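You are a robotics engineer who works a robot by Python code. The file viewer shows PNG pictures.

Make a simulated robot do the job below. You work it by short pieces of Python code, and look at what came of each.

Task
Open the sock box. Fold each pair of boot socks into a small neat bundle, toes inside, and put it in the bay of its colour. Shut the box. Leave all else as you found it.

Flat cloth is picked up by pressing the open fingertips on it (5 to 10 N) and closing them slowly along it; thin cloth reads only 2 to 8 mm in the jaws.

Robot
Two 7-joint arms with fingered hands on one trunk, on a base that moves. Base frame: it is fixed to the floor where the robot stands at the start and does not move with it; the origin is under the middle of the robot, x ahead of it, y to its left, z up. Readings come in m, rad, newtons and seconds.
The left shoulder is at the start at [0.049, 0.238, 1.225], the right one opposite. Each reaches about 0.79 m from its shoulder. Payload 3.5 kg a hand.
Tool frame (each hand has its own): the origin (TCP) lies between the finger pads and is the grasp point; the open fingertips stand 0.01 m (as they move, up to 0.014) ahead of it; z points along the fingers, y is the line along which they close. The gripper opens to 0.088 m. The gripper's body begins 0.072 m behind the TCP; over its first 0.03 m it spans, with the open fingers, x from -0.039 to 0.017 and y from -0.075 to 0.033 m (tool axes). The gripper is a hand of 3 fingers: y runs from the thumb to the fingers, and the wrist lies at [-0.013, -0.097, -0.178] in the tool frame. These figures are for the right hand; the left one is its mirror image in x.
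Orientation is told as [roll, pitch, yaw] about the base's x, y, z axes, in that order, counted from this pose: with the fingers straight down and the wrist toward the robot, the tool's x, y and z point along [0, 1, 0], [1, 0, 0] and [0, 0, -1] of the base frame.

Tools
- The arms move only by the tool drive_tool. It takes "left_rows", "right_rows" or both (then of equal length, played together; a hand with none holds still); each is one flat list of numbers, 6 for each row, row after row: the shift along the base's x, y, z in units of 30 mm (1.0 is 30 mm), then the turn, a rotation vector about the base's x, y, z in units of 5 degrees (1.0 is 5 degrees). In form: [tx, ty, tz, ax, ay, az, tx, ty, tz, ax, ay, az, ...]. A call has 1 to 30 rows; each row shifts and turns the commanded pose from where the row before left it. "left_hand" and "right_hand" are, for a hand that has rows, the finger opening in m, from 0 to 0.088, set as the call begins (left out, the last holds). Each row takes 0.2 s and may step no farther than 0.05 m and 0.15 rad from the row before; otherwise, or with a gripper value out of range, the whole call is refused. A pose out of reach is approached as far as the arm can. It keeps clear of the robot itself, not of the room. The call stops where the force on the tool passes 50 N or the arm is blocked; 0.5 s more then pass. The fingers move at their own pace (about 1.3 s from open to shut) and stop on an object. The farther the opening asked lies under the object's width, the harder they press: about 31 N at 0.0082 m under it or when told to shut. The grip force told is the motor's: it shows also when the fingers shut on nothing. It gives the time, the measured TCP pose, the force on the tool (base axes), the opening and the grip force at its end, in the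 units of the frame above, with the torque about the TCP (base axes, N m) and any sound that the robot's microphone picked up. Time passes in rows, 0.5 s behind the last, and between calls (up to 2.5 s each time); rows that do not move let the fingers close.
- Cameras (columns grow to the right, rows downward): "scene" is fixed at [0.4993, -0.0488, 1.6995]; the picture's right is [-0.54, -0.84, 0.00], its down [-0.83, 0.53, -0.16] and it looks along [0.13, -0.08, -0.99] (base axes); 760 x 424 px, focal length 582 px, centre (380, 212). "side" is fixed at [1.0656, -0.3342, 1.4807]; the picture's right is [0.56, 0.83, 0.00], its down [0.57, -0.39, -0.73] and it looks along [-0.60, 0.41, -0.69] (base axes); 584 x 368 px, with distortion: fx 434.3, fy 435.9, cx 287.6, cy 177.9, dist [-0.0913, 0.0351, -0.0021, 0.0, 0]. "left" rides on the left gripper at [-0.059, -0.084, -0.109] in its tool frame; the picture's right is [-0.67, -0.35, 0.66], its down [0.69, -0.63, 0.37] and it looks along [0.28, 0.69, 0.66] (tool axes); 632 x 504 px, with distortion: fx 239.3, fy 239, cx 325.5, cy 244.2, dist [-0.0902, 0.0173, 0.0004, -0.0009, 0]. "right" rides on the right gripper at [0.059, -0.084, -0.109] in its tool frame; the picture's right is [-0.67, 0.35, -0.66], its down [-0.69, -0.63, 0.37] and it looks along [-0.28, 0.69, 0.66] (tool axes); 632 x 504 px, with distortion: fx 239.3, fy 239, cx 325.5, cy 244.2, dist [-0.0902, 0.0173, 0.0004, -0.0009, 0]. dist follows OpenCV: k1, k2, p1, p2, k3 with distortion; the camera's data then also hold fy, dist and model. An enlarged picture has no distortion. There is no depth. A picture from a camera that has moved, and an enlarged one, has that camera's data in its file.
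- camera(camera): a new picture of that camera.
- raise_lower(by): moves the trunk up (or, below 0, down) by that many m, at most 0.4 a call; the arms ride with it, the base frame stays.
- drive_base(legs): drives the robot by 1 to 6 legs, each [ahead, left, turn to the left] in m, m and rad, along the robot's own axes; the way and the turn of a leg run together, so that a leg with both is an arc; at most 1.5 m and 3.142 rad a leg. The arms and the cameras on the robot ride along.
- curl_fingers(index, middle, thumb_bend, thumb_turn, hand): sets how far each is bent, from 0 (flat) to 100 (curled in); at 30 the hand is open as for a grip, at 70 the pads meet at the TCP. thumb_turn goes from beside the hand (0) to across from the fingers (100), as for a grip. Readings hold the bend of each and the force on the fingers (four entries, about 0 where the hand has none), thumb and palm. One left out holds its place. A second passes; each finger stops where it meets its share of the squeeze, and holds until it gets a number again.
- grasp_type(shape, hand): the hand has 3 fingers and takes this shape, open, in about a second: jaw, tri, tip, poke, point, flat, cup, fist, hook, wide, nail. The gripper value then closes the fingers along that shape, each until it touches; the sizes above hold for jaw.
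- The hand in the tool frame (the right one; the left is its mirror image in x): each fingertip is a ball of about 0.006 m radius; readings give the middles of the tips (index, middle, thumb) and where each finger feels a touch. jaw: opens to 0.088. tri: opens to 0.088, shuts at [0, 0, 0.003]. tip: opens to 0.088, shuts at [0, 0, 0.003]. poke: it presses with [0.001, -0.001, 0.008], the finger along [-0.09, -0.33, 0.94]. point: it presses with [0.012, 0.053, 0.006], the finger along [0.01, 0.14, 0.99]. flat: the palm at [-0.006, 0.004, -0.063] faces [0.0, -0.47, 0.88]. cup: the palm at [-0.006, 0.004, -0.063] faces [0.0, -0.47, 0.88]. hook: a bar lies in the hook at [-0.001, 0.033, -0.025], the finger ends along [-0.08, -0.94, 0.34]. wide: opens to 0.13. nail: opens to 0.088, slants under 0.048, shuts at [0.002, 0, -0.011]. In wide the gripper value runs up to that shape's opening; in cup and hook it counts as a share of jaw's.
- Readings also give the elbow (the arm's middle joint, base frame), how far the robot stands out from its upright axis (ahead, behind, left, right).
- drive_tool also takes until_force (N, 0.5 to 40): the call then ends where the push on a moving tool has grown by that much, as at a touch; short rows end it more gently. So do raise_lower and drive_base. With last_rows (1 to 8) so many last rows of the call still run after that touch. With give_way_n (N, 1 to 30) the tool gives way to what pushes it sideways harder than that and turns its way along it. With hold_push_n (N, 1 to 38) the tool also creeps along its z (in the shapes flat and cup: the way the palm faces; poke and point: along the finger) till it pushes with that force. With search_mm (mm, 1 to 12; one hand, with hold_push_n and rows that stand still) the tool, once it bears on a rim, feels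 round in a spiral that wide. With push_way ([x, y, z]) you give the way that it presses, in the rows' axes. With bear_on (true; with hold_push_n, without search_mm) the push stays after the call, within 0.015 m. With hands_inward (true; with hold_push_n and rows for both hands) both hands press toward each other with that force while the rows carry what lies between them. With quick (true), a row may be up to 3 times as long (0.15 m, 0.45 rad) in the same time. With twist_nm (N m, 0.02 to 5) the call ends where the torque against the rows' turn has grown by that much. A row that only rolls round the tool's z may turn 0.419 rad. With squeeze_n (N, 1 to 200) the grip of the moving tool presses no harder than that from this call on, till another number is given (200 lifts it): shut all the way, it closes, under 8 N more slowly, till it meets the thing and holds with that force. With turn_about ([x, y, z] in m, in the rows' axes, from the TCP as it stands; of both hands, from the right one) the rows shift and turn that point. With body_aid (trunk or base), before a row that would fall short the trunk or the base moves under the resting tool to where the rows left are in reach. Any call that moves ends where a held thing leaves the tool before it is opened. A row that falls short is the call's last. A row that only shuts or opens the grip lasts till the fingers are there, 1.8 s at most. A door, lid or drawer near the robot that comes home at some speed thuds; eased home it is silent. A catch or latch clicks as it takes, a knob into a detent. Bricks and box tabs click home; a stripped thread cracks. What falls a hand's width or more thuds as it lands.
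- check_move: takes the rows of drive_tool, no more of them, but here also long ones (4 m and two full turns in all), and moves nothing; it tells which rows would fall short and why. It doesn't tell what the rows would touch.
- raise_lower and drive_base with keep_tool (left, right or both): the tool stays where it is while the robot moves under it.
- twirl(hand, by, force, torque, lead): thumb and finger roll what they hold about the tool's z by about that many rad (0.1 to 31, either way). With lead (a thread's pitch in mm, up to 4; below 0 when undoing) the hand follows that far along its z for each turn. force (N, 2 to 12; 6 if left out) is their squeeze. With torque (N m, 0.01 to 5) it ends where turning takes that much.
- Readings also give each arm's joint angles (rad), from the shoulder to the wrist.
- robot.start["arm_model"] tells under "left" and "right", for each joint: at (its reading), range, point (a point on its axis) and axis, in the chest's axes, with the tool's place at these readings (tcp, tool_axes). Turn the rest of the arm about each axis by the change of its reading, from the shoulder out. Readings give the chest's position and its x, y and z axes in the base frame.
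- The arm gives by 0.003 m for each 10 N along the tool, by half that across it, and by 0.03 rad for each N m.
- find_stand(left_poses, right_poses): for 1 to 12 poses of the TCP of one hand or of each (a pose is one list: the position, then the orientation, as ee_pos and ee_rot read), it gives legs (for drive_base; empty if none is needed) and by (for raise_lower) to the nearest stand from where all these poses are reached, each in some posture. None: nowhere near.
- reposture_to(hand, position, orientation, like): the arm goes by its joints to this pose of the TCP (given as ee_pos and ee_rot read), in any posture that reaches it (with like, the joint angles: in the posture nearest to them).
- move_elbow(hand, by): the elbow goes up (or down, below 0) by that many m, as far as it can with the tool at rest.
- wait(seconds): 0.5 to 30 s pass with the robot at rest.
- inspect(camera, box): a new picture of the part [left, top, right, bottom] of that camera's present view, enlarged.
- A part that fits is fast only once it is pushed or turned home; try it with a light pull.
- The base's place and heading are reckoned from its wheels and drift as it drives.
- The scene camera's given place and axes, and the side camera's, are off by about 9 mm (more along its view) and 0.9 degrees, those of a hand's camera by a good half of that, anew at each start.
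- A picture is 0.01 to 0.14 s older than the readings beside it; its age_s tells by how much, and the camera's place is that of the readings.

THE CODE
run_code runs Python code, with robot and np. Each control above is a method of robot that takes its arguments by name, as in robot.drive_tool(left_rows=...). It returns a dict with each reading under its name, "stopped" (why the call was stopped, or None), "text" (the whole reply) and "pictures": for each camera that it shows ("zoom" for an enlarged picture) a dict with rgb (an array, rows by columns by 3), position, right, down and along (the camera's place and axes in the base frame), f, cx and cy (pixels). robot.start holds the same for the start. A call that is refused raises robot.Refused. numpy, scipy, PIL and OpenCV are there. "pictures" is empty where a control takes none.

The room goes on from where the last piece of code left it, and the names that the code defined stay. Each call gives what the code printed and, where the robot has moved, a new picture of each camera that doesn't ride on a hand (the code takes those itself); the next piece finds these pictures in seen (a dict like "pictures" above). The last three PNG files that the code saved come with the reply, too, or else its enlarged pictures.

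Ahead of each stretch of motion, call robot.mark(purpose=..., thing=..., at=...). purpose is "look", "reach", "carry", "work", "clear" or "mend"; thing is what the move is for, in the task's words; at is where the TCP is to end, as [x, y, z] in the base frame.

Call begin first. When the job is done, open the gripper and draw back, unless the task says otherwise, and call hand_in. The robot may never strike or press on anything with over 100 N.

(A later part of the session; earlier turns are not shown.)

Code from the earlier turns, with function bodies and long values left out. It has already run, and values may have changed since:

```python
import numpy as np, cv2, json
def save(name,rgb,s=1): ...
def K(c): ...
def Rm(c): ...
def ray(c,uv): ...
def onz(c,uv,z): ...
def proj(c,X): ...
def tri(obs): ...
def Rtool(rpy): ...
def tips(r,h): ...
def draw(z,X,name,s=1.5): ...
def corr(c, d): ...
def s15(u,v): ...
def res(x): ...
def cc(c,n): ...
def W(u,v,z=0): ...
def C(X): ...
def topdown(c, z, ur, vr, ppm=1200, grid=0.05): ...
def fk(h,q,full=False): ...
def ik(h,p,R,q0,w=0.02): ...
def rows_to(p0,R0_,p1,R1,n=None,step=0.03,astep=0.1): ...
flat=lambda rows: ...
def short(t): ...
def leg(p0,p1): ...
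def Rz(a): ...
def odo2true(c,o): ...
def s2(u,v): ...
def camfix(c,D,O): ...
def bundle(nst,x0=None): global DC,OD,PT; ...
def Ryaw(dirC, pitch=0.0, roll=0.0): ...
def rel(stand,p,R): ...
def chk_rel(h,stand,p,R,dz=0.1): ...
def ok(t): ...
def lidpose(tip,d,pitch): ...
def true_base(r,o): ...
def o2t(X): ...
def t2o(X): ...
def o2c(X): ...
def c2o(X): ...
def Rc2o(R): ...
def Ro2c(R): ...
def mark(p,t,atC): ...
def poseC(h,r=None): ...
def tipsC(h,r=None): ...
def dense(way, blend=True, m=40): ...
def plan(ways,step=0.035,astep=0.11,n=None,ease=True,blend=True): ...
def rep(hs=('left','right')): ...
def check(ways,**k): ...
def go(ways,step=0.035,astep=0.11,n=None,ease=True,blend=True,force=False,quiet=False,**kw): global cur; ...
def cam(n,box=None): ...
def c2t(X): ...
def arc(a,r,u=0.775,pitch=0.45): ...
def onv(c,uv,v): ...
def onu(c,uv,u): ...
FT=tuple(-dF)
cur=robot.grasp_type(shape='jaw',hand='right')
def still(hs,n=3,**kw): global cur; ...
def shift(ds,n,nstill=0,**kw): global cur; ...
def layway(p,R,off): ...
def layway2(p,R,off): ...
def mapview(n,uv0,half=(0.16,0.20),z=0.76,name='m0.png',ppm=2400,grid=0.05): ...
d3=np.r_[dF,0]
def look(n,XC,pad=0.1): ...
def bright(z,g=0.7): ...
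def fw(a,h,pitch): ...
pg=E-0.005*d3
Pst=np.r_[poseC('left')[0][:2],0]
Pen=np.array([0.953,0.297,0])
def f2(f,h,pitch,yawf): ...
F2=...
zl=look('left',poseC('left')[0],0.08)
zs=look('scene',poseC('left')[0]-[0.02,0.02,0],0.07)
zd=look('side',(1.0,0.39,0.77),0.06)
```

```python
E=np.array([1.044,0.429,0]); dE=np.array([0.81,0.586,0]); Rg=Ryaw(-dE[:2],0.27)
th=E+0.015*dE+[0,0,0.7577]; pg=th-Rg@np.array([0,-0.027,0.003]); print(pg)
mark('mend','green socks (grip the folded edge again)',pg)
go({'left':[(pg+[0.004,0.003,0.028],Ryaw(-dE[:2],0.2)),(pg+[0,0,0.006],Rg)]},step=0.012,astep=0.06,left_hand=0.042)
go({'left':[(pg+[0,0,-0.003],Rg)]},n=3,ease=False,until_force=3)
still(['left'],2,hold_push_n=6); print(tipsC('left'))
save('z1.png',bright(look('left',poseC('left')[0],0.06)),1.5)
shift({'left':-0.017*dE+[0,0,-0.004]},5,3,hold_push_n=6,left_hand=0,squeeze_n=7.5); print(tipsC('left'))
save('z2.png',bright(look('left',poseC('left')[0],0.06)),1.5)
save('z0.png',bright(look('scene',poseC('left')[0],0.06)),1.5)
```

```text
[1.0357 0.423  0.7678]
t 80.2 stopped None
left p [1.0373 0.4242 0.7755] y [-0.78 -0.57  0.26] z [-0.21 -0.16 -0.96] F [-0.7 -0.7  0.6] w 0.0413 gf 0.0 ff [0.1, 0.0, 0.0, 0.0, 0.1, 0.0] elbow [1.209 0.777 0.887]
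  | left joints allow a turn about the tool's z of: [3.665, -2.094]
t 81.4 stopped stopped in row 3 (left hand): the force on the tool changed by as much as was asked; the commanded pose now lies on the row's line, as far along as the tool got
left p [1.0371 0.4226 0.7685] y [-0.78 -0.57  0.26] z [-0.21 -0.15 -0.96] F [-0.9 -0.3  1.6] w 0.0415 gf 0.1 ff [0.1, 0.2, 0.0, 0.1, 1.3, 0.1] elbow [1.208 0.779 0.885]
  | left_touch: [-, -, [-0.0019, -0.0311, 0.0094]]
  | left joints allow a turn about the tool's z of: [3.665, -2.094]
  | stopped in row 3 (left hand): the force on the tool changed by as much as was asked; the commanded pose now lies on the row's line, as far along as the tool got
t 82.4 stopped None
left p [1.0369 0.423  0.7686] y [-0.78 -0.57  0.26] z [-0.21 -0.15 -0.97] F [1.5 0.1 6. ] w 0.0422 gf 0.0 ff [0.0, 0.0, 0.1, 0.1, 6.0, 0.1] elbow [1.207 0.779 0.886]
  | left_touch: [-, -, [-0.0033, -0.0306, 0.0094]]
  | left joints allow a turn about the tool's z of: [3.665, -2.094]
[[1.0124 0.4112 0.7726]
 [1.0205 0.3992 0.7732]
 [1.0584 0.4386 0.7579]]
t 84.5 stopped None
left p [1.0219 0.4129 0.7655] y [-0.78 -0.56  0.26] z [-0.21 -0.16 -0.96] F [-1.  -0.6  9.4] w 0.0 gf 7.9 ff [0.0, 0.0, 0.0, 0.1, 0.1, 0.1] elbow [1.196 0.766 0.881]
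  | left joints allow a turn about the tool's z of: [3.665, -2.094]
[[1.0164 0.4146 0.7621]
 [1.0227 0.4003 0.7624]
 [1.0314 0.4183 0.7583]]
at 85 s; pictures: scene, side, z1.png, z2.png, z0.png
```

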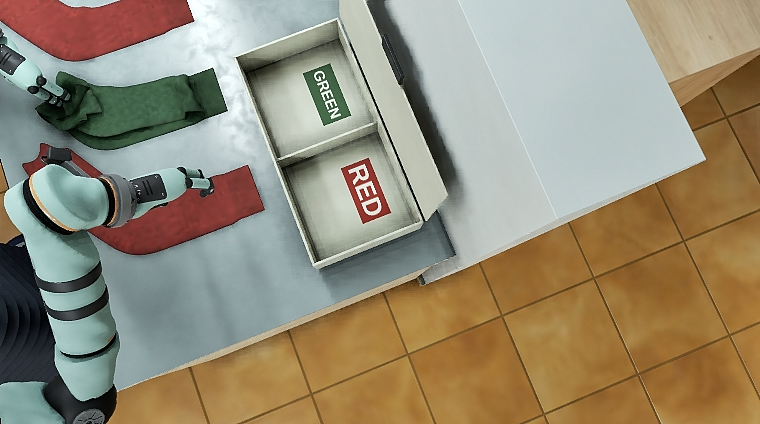

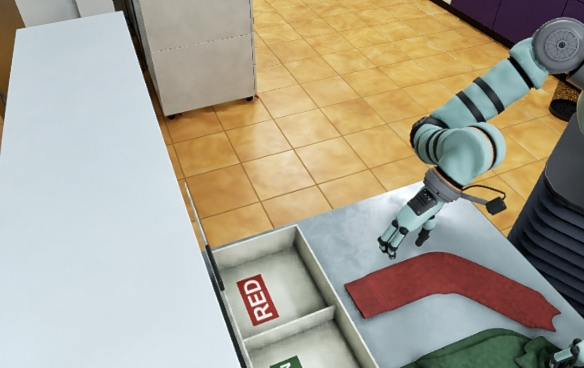

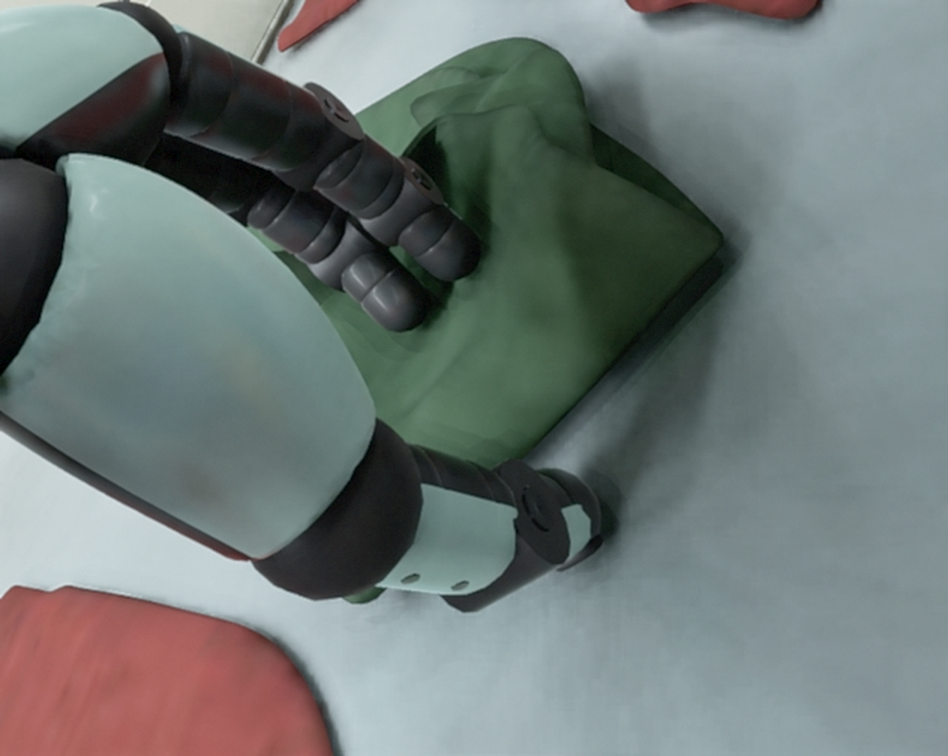

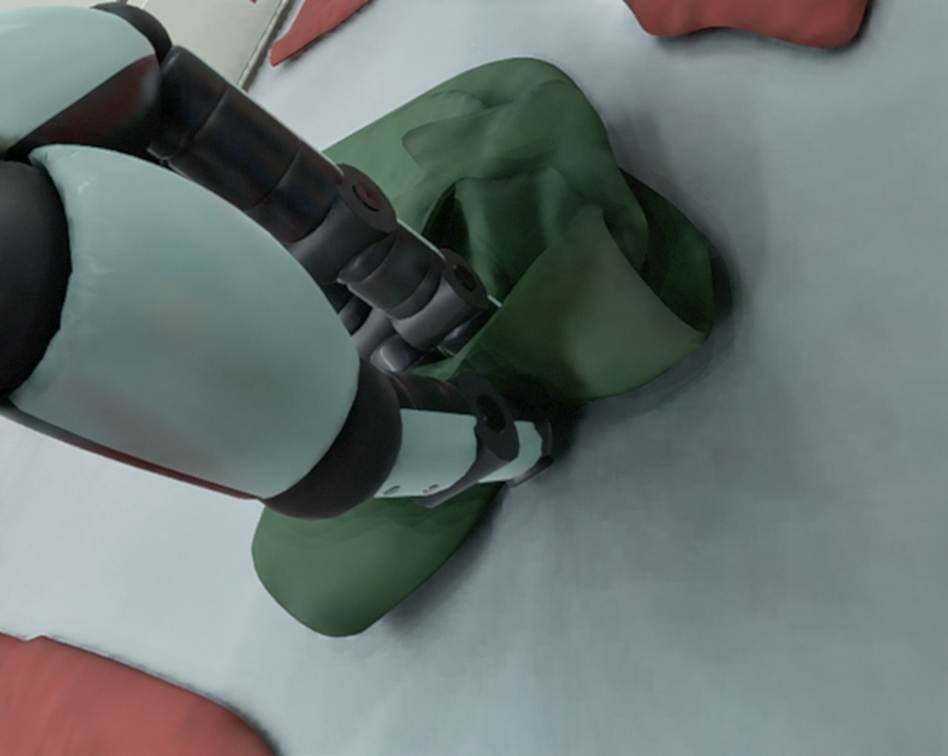

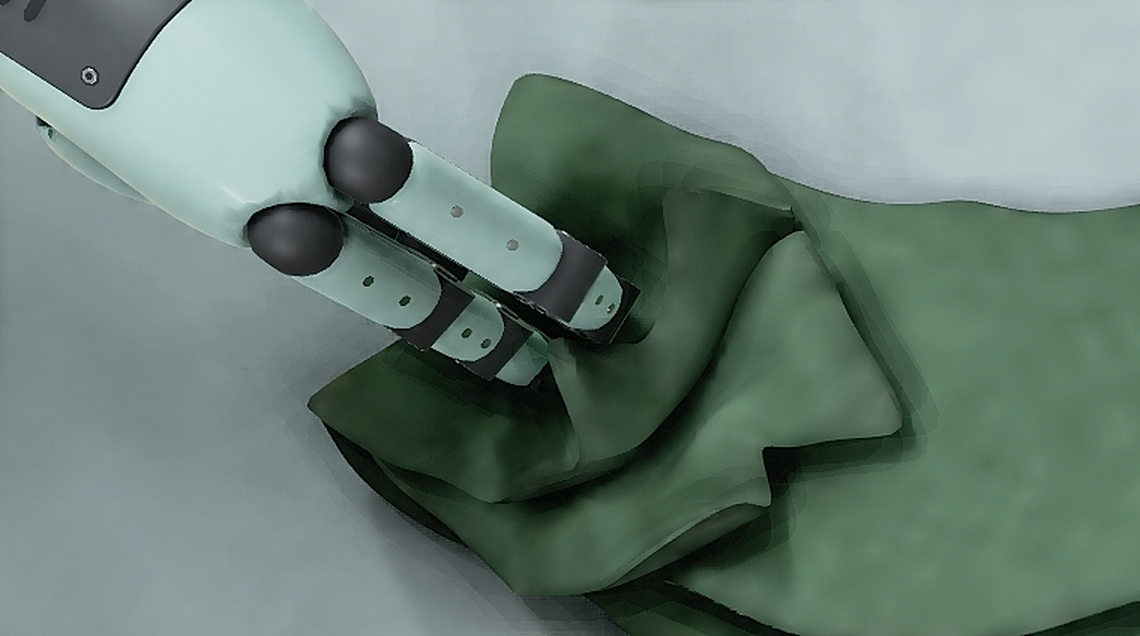

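```python
Pst=np.r_[poseC('left')[0][:2],0]; Pen=np.array([0.953,0.299,0])
def f2(f,h,pitch,yawf):
    a0=np.arctan2(-dE[1],-dE[0]); a1=np.arctan2(-1,-0.12); a=a0+(a1-a0)*yawf
    p=Pst+(Pen-Pst)*f; return (np.array([p[0],p[1],h]),Ryaw((np.cos(a),np.sin(a)),pitch))
F2=[f2(0.02,0.785,0.22,0.03),f2(0.10,0.805,0.12,0.12),f2(0.27,0.824,-0.02,0.3),f2(0.5,0.830,-0.15,0.52),f2(0.78,0.820,-0.28,0.82),f2(0.94,0.803,-0.32,0.97),f2(1,0.790,-0.35,1)]
print(check({'left':F2}))
mark('work','green socks (fold the foot onto the leg)',F2[-1][0])
go({'left':F2[:4]},step=0.014,astep=0.08,left_hand=0,squeeze_n=20)
save('z2.png',bright(look('left',poseC('left')[0]-[0,0,0.02],0.09)),1.5)
save('z0.png',bright(look('scene',poseC('left')[0]-[0.0,0.0,0.03],0.09)),1.5)
save('z1.png',bright(look('side',poseC('left')[0]-[0.0,0.0,0.03],0.09)),1.5)
```

```text
every row is in reach
t 87.2 stopped None
left p [0.9869 0.3553 0.8287] y [-0.49 -0.86 -0.15] z [ 0.07  0.14 -0.99] F [-0.8 -0.2  0.7] w 0.0 gf 20.1 ff [0.0, 0.0, 0.0, 0.1, 0.0, 0.0] elbow [1.165 0.659 0.975]
  | left joints allow a turn about the tool's z of: [1.047, -1.92]
at 88 s; pictures: scene, side, z2.png, z0.png, z1.png
```

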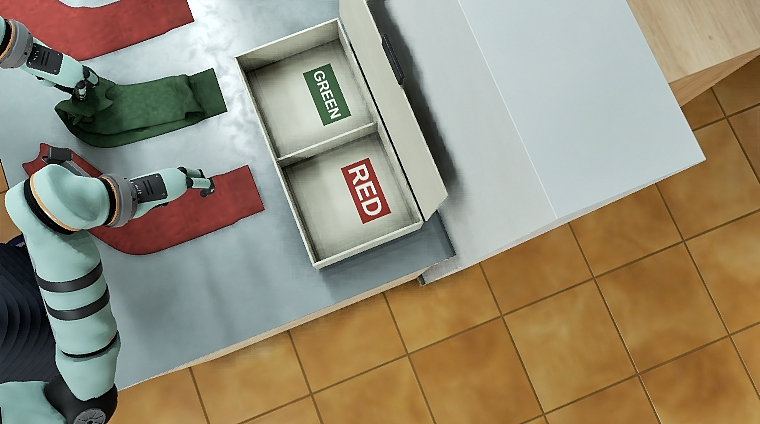

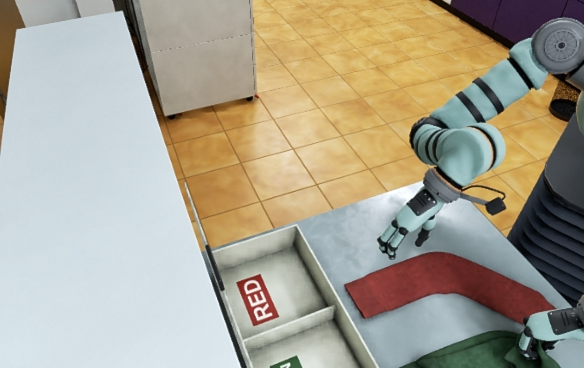

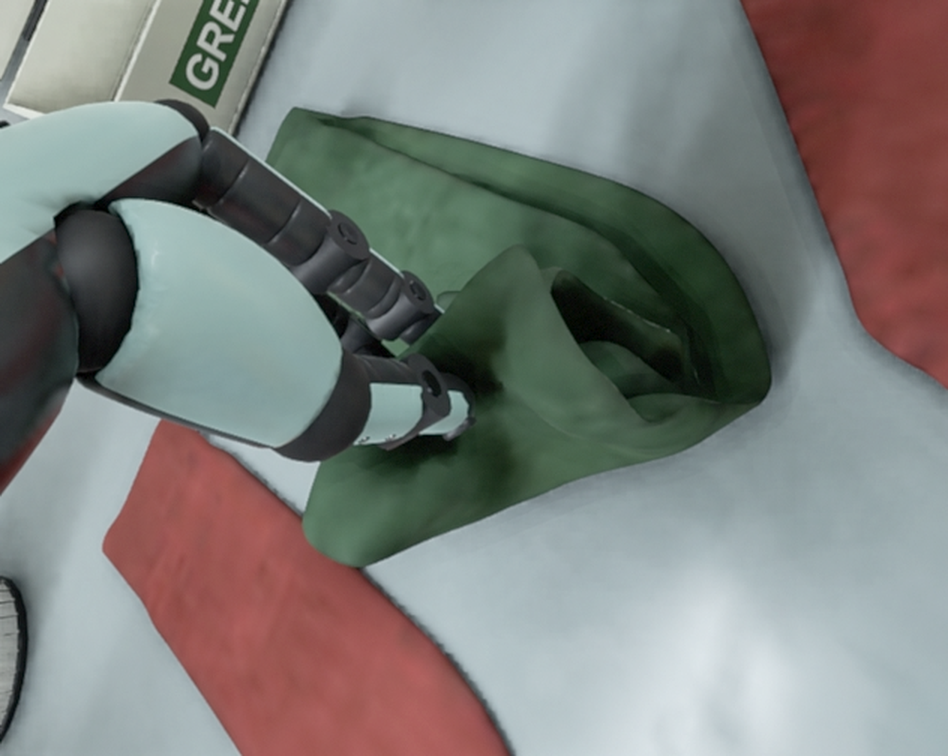

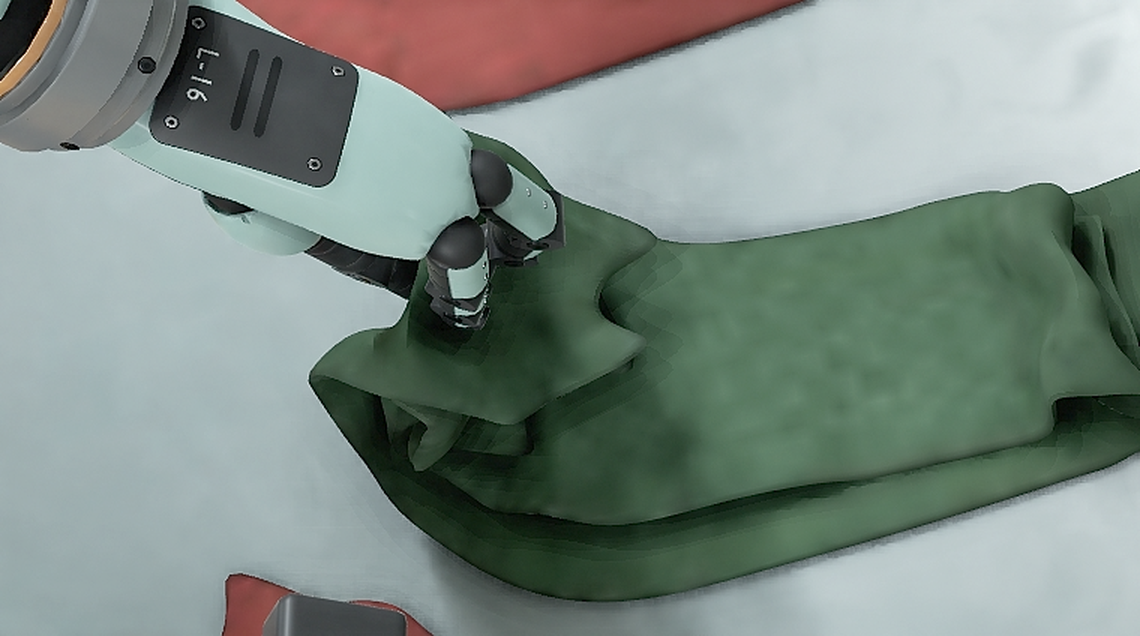

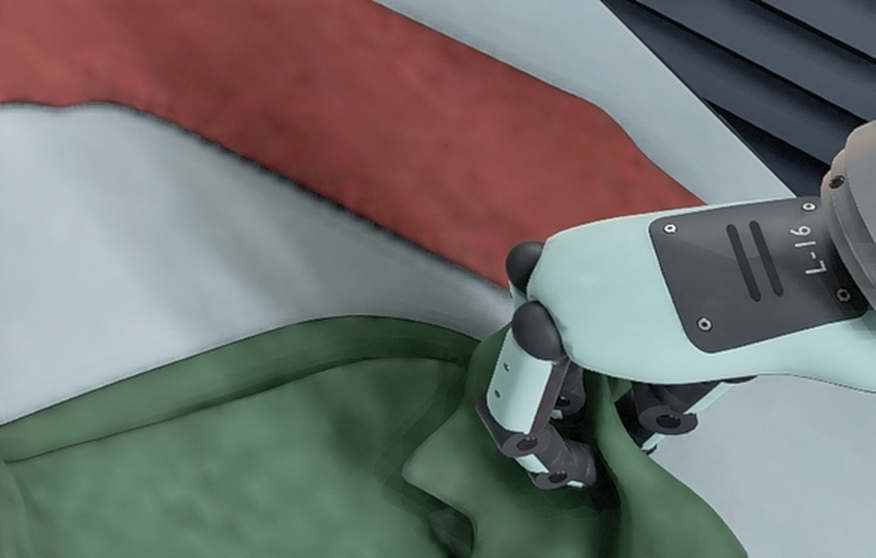

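```python
pc=poseC('left')[0]
zs=look('scene',pc-[0.0,0.0,0.03],0.09); zd=look('side',pc-[0.0,0.0,0.03],0.09); zl=look('left',pc-[0,0,0.02],0.09)
X,e=tri([(zs,s15(645,345)),(zd,s15(405,477))]); print('toe tip',C(X),e)
X,e=tri([(zs,s15(515,422)),(zl,s15(527,248))]); print('flap shoulder',C(X),e)
X,e=tri([(zs,s15(310,378)),(zl,s15(640,420))]); print('fold edge outer',C(X),e)
zr=cam('right',[0,0,330,260]); save('z1.png',bright(zr),1.5)
save('z0.png',bright(look('scene',pc-[0.0,-0.02,0.05],0.05),0.55),1.5)
save('z2.png',bright(look('left',(0.96,0.385,0.78),0.05),0.55),1.5)
```

```text
toe tip [0.9726 0.3257 0.7871] [array([0.2, 0. ]), array([ 0.2, -0. ])]
flap shoulder [0.9528 0.3599 0.8089] [array([-0.3,  1.6]), array([-1.5,  1. ])]
fold edge outer [0.9806 0.4042 0.82  ] [array([-0.1,  0.3]), array([-0.4,  0.2])]
at 88 s; pictures: z1.png, z0.png, z2.png
```

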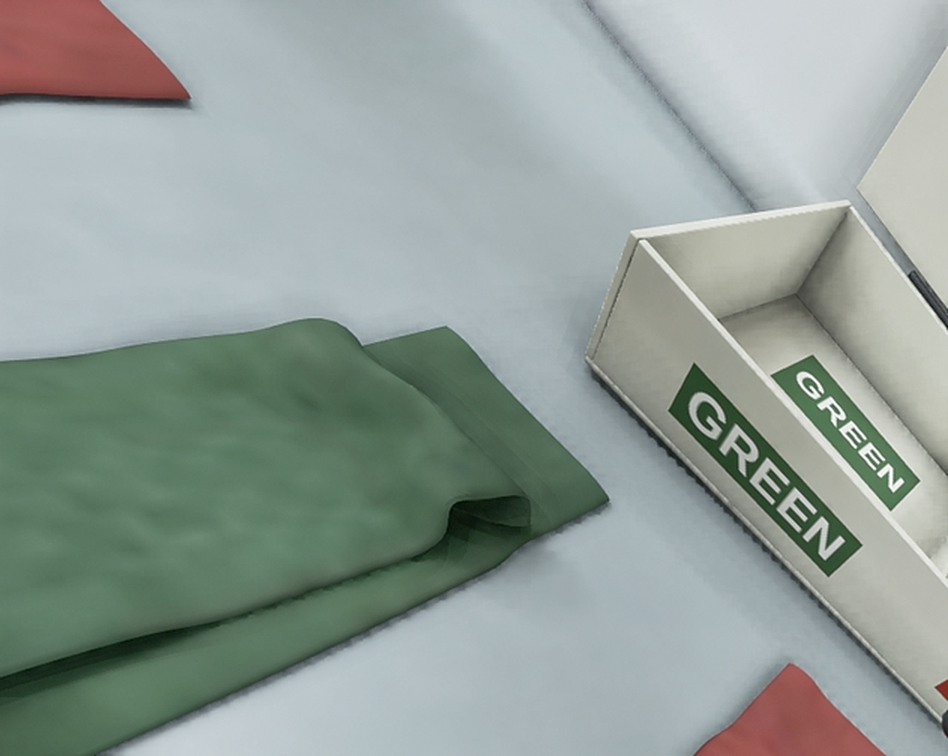

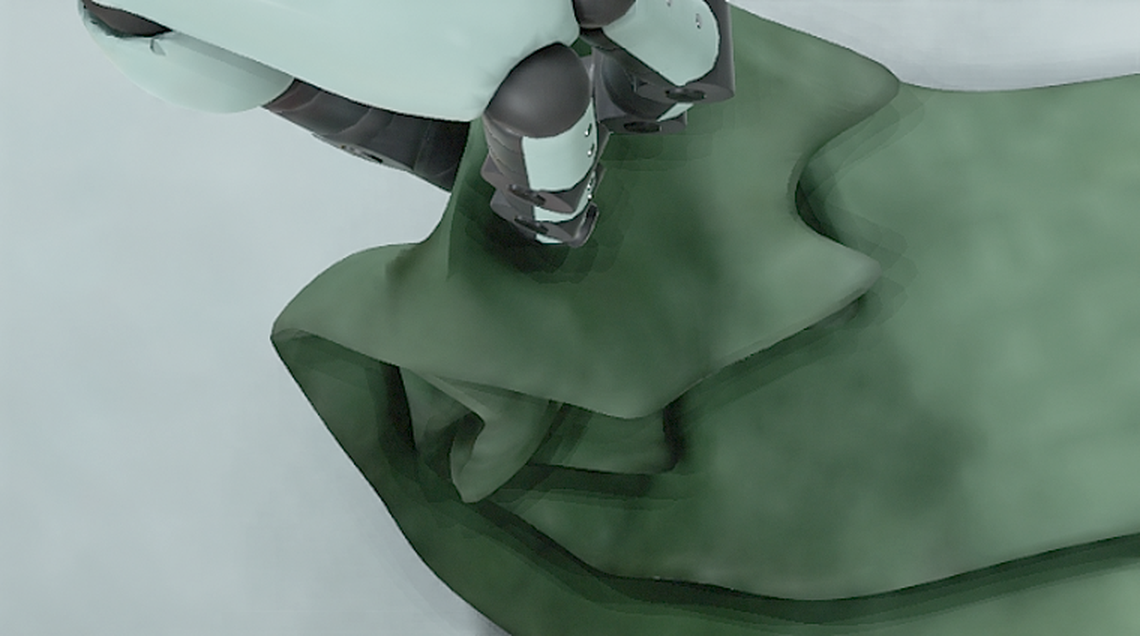

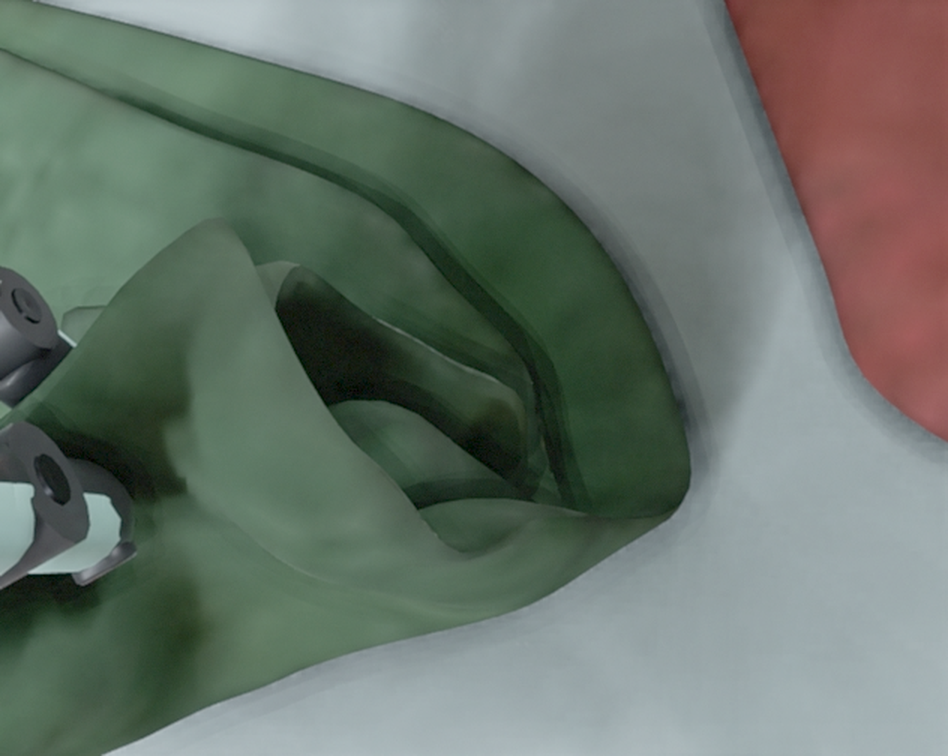

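```python
def P3(u,v,z,ang,pitch): return (np.array([u,v,z]),Ryaw((np.sin(np.radians(ang)),-np.cos(np.radians(ang))),pitch))
F2b=[P3(0.980,0.351,0.812,-25,-0.22),P3(0.972,0.340,0.802,-20,-0.27),P3(0.962,0.318,0.801,-13,-0.30),P3(0.954,0.298,0.796,-8,-0.30),P3(0.951,0.289,0.790,-7,-0.30)]
print(check({'left':F2b}))
go({'left':F2b},step=0.012,astep=0.07)
pc=poseC('left')[0]
save('z2.png',bright(look('left',pc,0.09)),1.5)
save('z0.png',bright(look('scene',pc+[0,0.03,-0.01],0.09)),1.5)
save('z1.png',bright(look('right',pc,0.08)),1.5)
```

```text
every row is in reach
t 90.9 stopped None
left p [0.9538 0.2893 0.7887] y [-0.12 -0.95 -0.3 ] z [ 0.04  0.29 -0.96] F [-0.   0.1  0.3] w 0.0 gf 20.4 ff [0.1, 0.0, 0.0, 0.1, 0.0, 0.0] elbow [1.056 0.606 1.012]
  | left joints allow a turn about the tool's z of: [0.349, -0.524]
at 91 s; pictures: scene, side, z2.png, z0.png, z1.png
```

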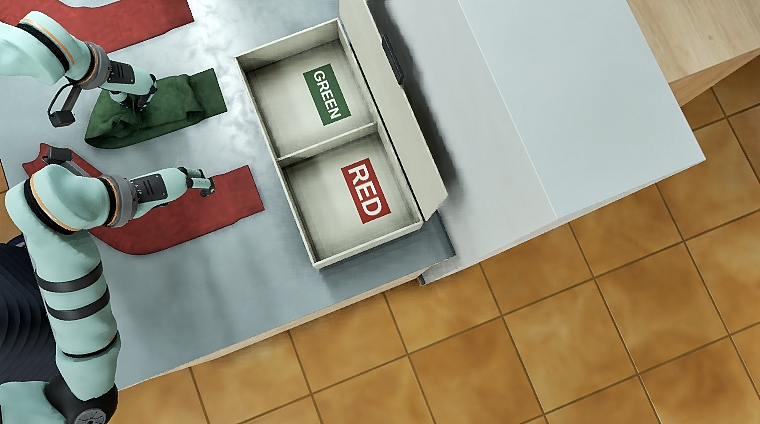

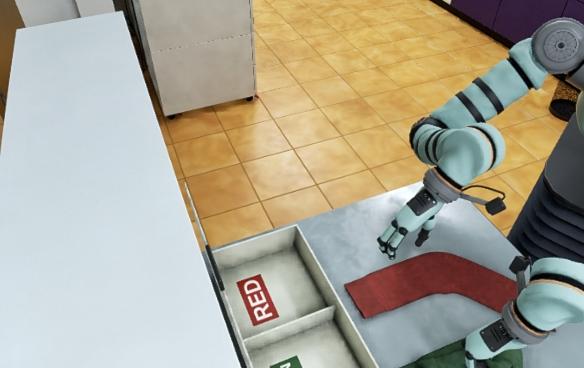

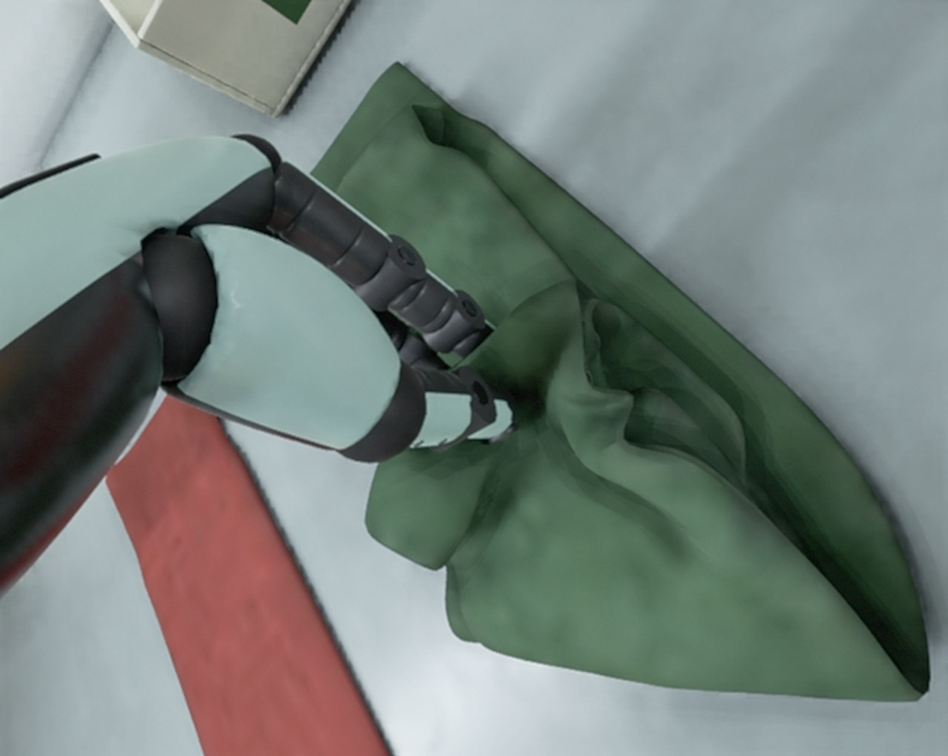

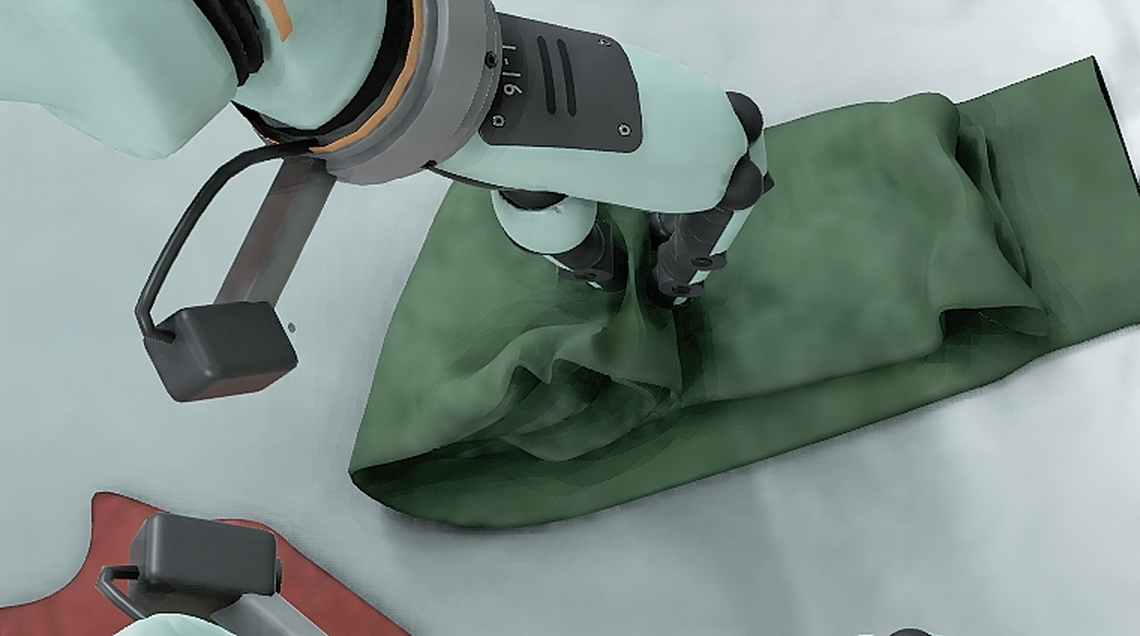

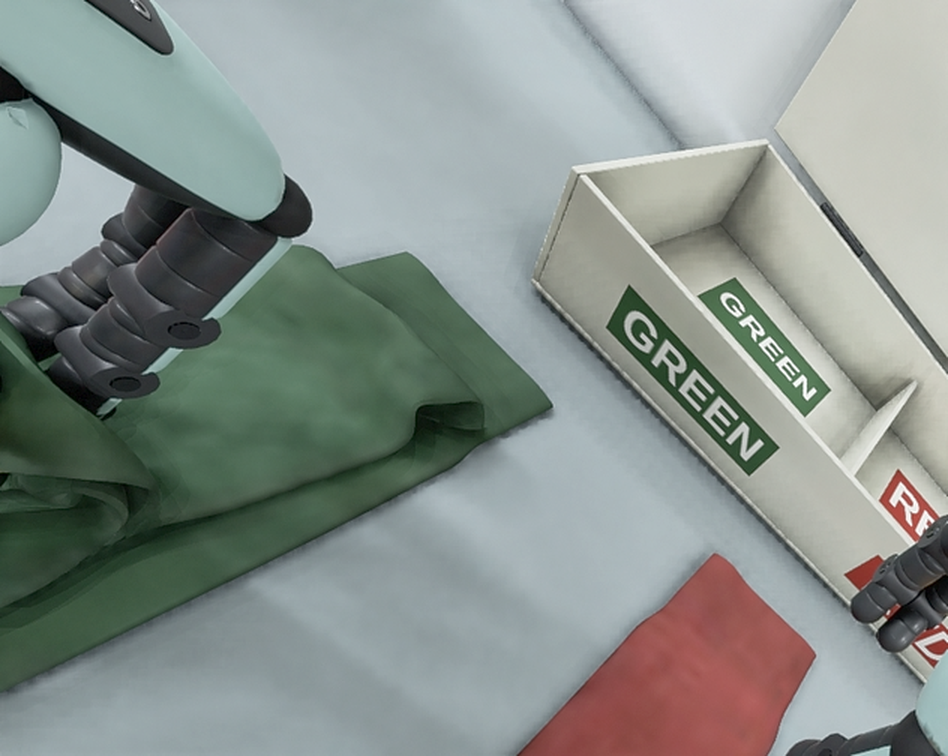

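```python
mark('clear','green socks (let the fold go)',(1.12,0.42,0.87))
go({'left':[P3(0.953,0.287,0.792,-7,-0.30)]},n=2,ease=False,left_hand=0.022,quiet=True)
go({'left':[P3(0.955,0.285,0.825,-7,-0.25),P3(1.0,0.32,0.86,-15,-0.1),P3(1.12,0.42,0.87,-30,0)]},step=0.03,left_hand=0.04)
mapview('scene',(0.95,0.28),(0.11,0.15),0.765,ppm=3000)
save('z2.png',bright(look('left',(0.95,0.32,0.77),0.09)),1.5)
save('z1.png',bright(look('right',(0.95,0.25,0.77),0.08)),1.5)
```

```text
t 95.1 stopped None
left p [1.1174 0.4194 0.8698] y [-0.5  -0.87  0.  ] z [-0.  0. -1.] F [-0.6  1.3 -0.2] w 0.04 gf 0.2 ff [0.0, 0.1, 0.0, 0.1, 0.0, 0.0] elbow [1.264 0.763 0.972]
  | left joints allow a turn about the tool's z of: [1.745, -1.745]
at 95 s; pictures: scene, side, m0.png, z2.png, z1.png
```

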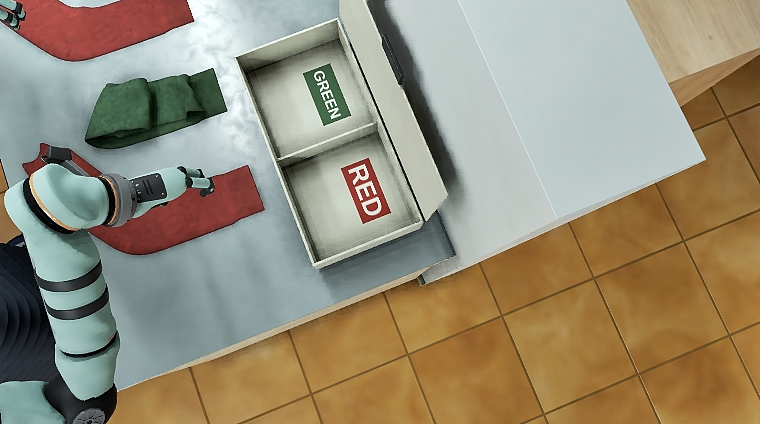

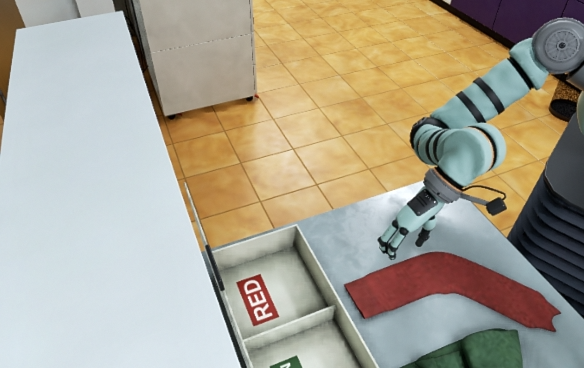

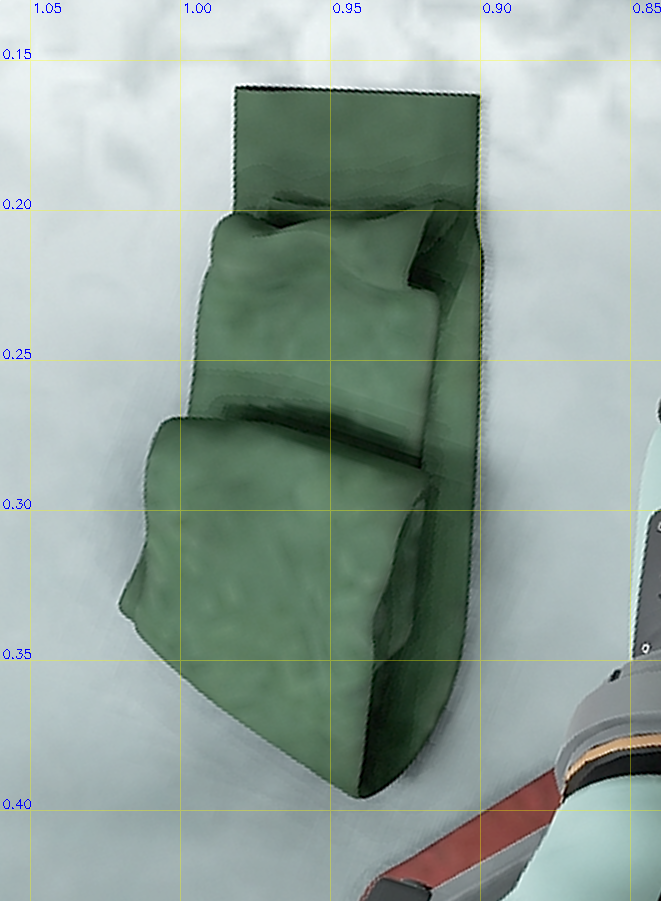

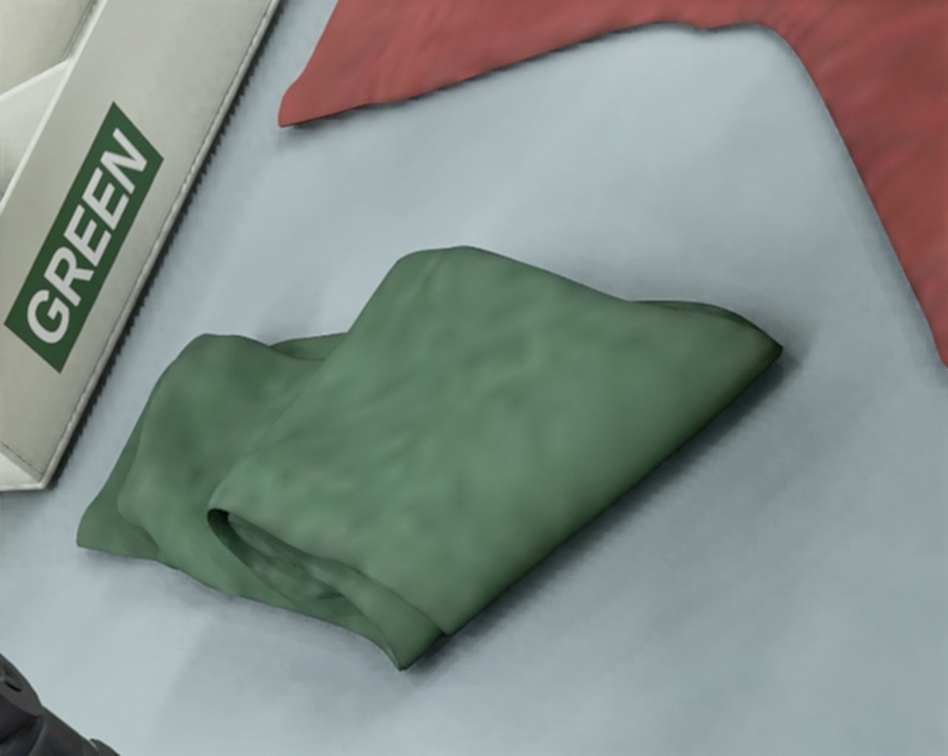

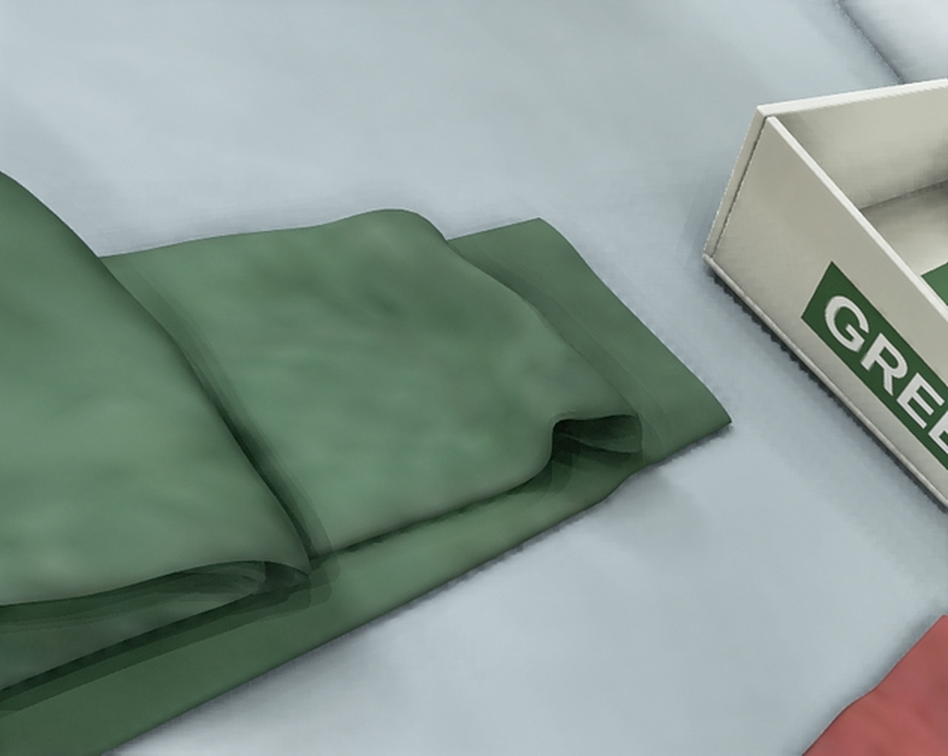

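```python
zl=look('left',(0.95,0.32,0.77),0.09); S_=cam('scene')
def frommap(u,v,z): return tuple(proj(S_,c2t((u,v,z)))[0])
for (u,v),b in [((1.006,0.272),(212,513)),((0.920,0.289),(405,258)),((0.940,0.396),(782,348)),((1.02,0.333),(403,668))]:
    X,e=tri([(S_,frommap(u,v,0.765)),(zl,s15(*b))]); print(C(X),e)
pg=np.array([0.942,0.178,0.762])
F3=[P3(0.942,0.194,0.780,4,0.0),P3(0.943,0.208,0.803,4,0.12),P3(0.946,0.240,0.822,4,0.3),P3(0.950,0.280,0.824,4,0.5),P3(0.953,0.308,0.814,4,0.62),P3(0.954,0.320,0.803,4,0.68)]
print(check({'right':[P3(0.92,0.2,0.83,4,0),P3(*pg,4,-0.04)]+F3}))
```

```text
[0.993  0.267  0.7879] [array([-0.1,  0.4]), array([-1.5,  0.9])]
[0.9104 0.2874 0.7809] [array([-0.9,  1.9]), array([-7.4,  5.2])]
[0.9398 0.3967 0.7646] [array([-0.3,  0.3]), array([-2.2,  1.3])]
[1.0214 0.3335 0.7629] [array([ 0. , -0.1]), array([ 0.6, -0.3])]
every row is in reach
at 95 s; pictures: scene, side, 426_zoom.png
```

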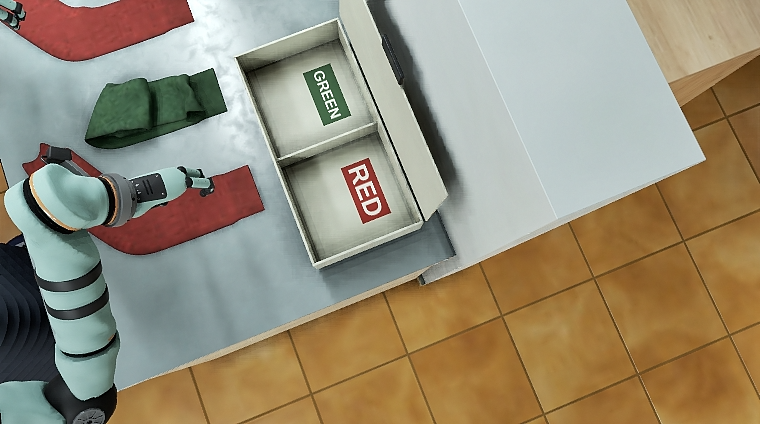

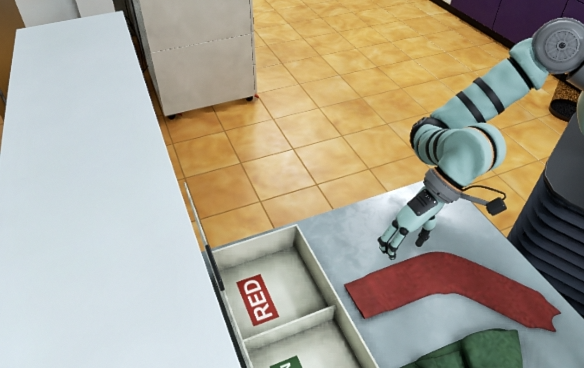

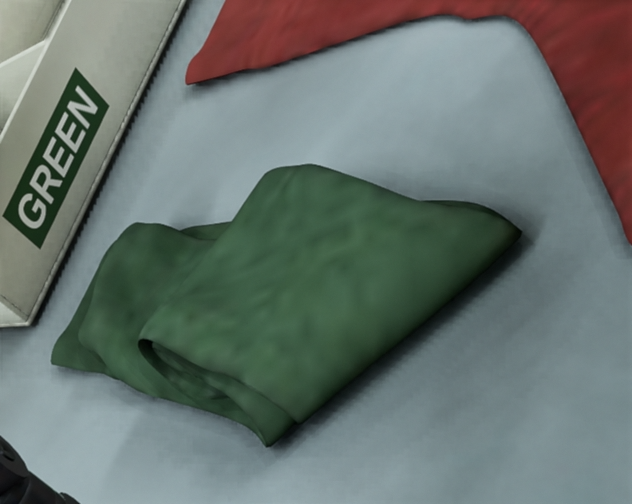

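```python
pg=np.array([0.942,0.176,0.762])
mark('reach','green socks (cuff)',pg)
go({'right':[P3(0.88,0.195,0.845,3,0),P3(0.938,0.175,0.80,3,0),P3(pg[0],pg[1],0.770,3,-0.02)]},step=0.028,right_hand=0.028)
go({'right':[P3(pg[0],pg[1],0.757,3,-0.02)]},n=4,ease=False,until_force=3)
still(['right'],2,hold_push_n=6); print(tipsC('right'))
save('z1.png',bright(look('scene',poseC('right')[0],0.05)),1.5)
mark('work','green socks (pinch the cuff)',pg+[0,0.011,0])
shift({'right':(0,0.011,0)},4,3,hold_push_n=6,right_hand=0,squeeze_n=7.5); print(tipsC('right'),cur['right_fingertips'])
save('z2.png',bright(look('right',poseC('right')[0],0.06)),1.5)
save('z0.png',bright(look('scene',poseC('right')[0],0.05)),1.5)
```

```text
t 97.6 stopped None
right p [0.9433 0.1771 0.7689] y [ 0.05 -1.   -0.02] z [-0.    0.02 -1.  ] F [0.6 0.2 0.3] w 0.0295 gf 0.1 ff [0.0, 0.0, 0.1, 0.1, 0.0, 0.1] elbow [0.688 0.44  0.94 ]
  | right joints allow a turn about the tool's z of: [0.524, -1.396]
t 98.9 stopped stopped in row 4 (right hand): the force on the tool changed by as much as was asked; the commanded pose now lies on the row's line, as far along as the tool got
right p [0.9428 0.1762 0.7642] y [ 0.06 -1.   -0.02] z [-0.    0.02 -1.  ] F [1.2 0.2 3. ] w 0.0277 gf 0.0 ff [0.1, 0.0, 0.1, 0.0, 0.1, 0.0] elbow [0.689 0.441 0.939]
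  | right joints allow a turn about the tool's z of: [0.524, -1.396]
  | stopped in row 4 (right hand): the force on the tool changed by as much as was asked; the commanded pose now lies on the row's line, as far along as the tool got
t 99.7 stopped None
right p [0.943  0.176  0.7618] y [ 0.06 -1.   -0.02] z [-0.    0.02 -1.  ] F [ 0.9 -0.7  4.8] w 0.0282 gf 0.2 ff [0.0, 0.0, 0.0, 0.0, 0.1, 0.0] elbow [0.689 0.441 0.939]
  | right joints allow a turn about the tool's z of: [0.524, -1.396]
[[0.9488 0.1556 0.7584]
 [0.9348 0.1551 0.7586]
 [0.9418 0.1963 0.7591]]
t 101.6 stopped None
right p [0.9418 0.1873 0.7638] y [ 0.06 -1.   -0.02] z [-0.    0.02 -1.  ] F [0.9 0.1 6.1] w 0.0 gf 7.3 ff [0.0, 0.0, 0.0, 0.1, 0.1, 0.0] elbow [0.686 0.443 0.935]
  | right joints allow a turn about the tool's z of: [0.698, -1.396]
[[0.9485 0.1834 0.76  ]
 [0.9321 0.185  0.759 ]
 [0.9413 0.1951 0.7613]] [[0.0064, 0.0044, 0.0037], [-0.0098, 0.0018, 0.0048], [-0.0001, -0.0078, 0.0026]]
at 102 s; pictures: scene, side, z1.png, z2.png, z0.png
```

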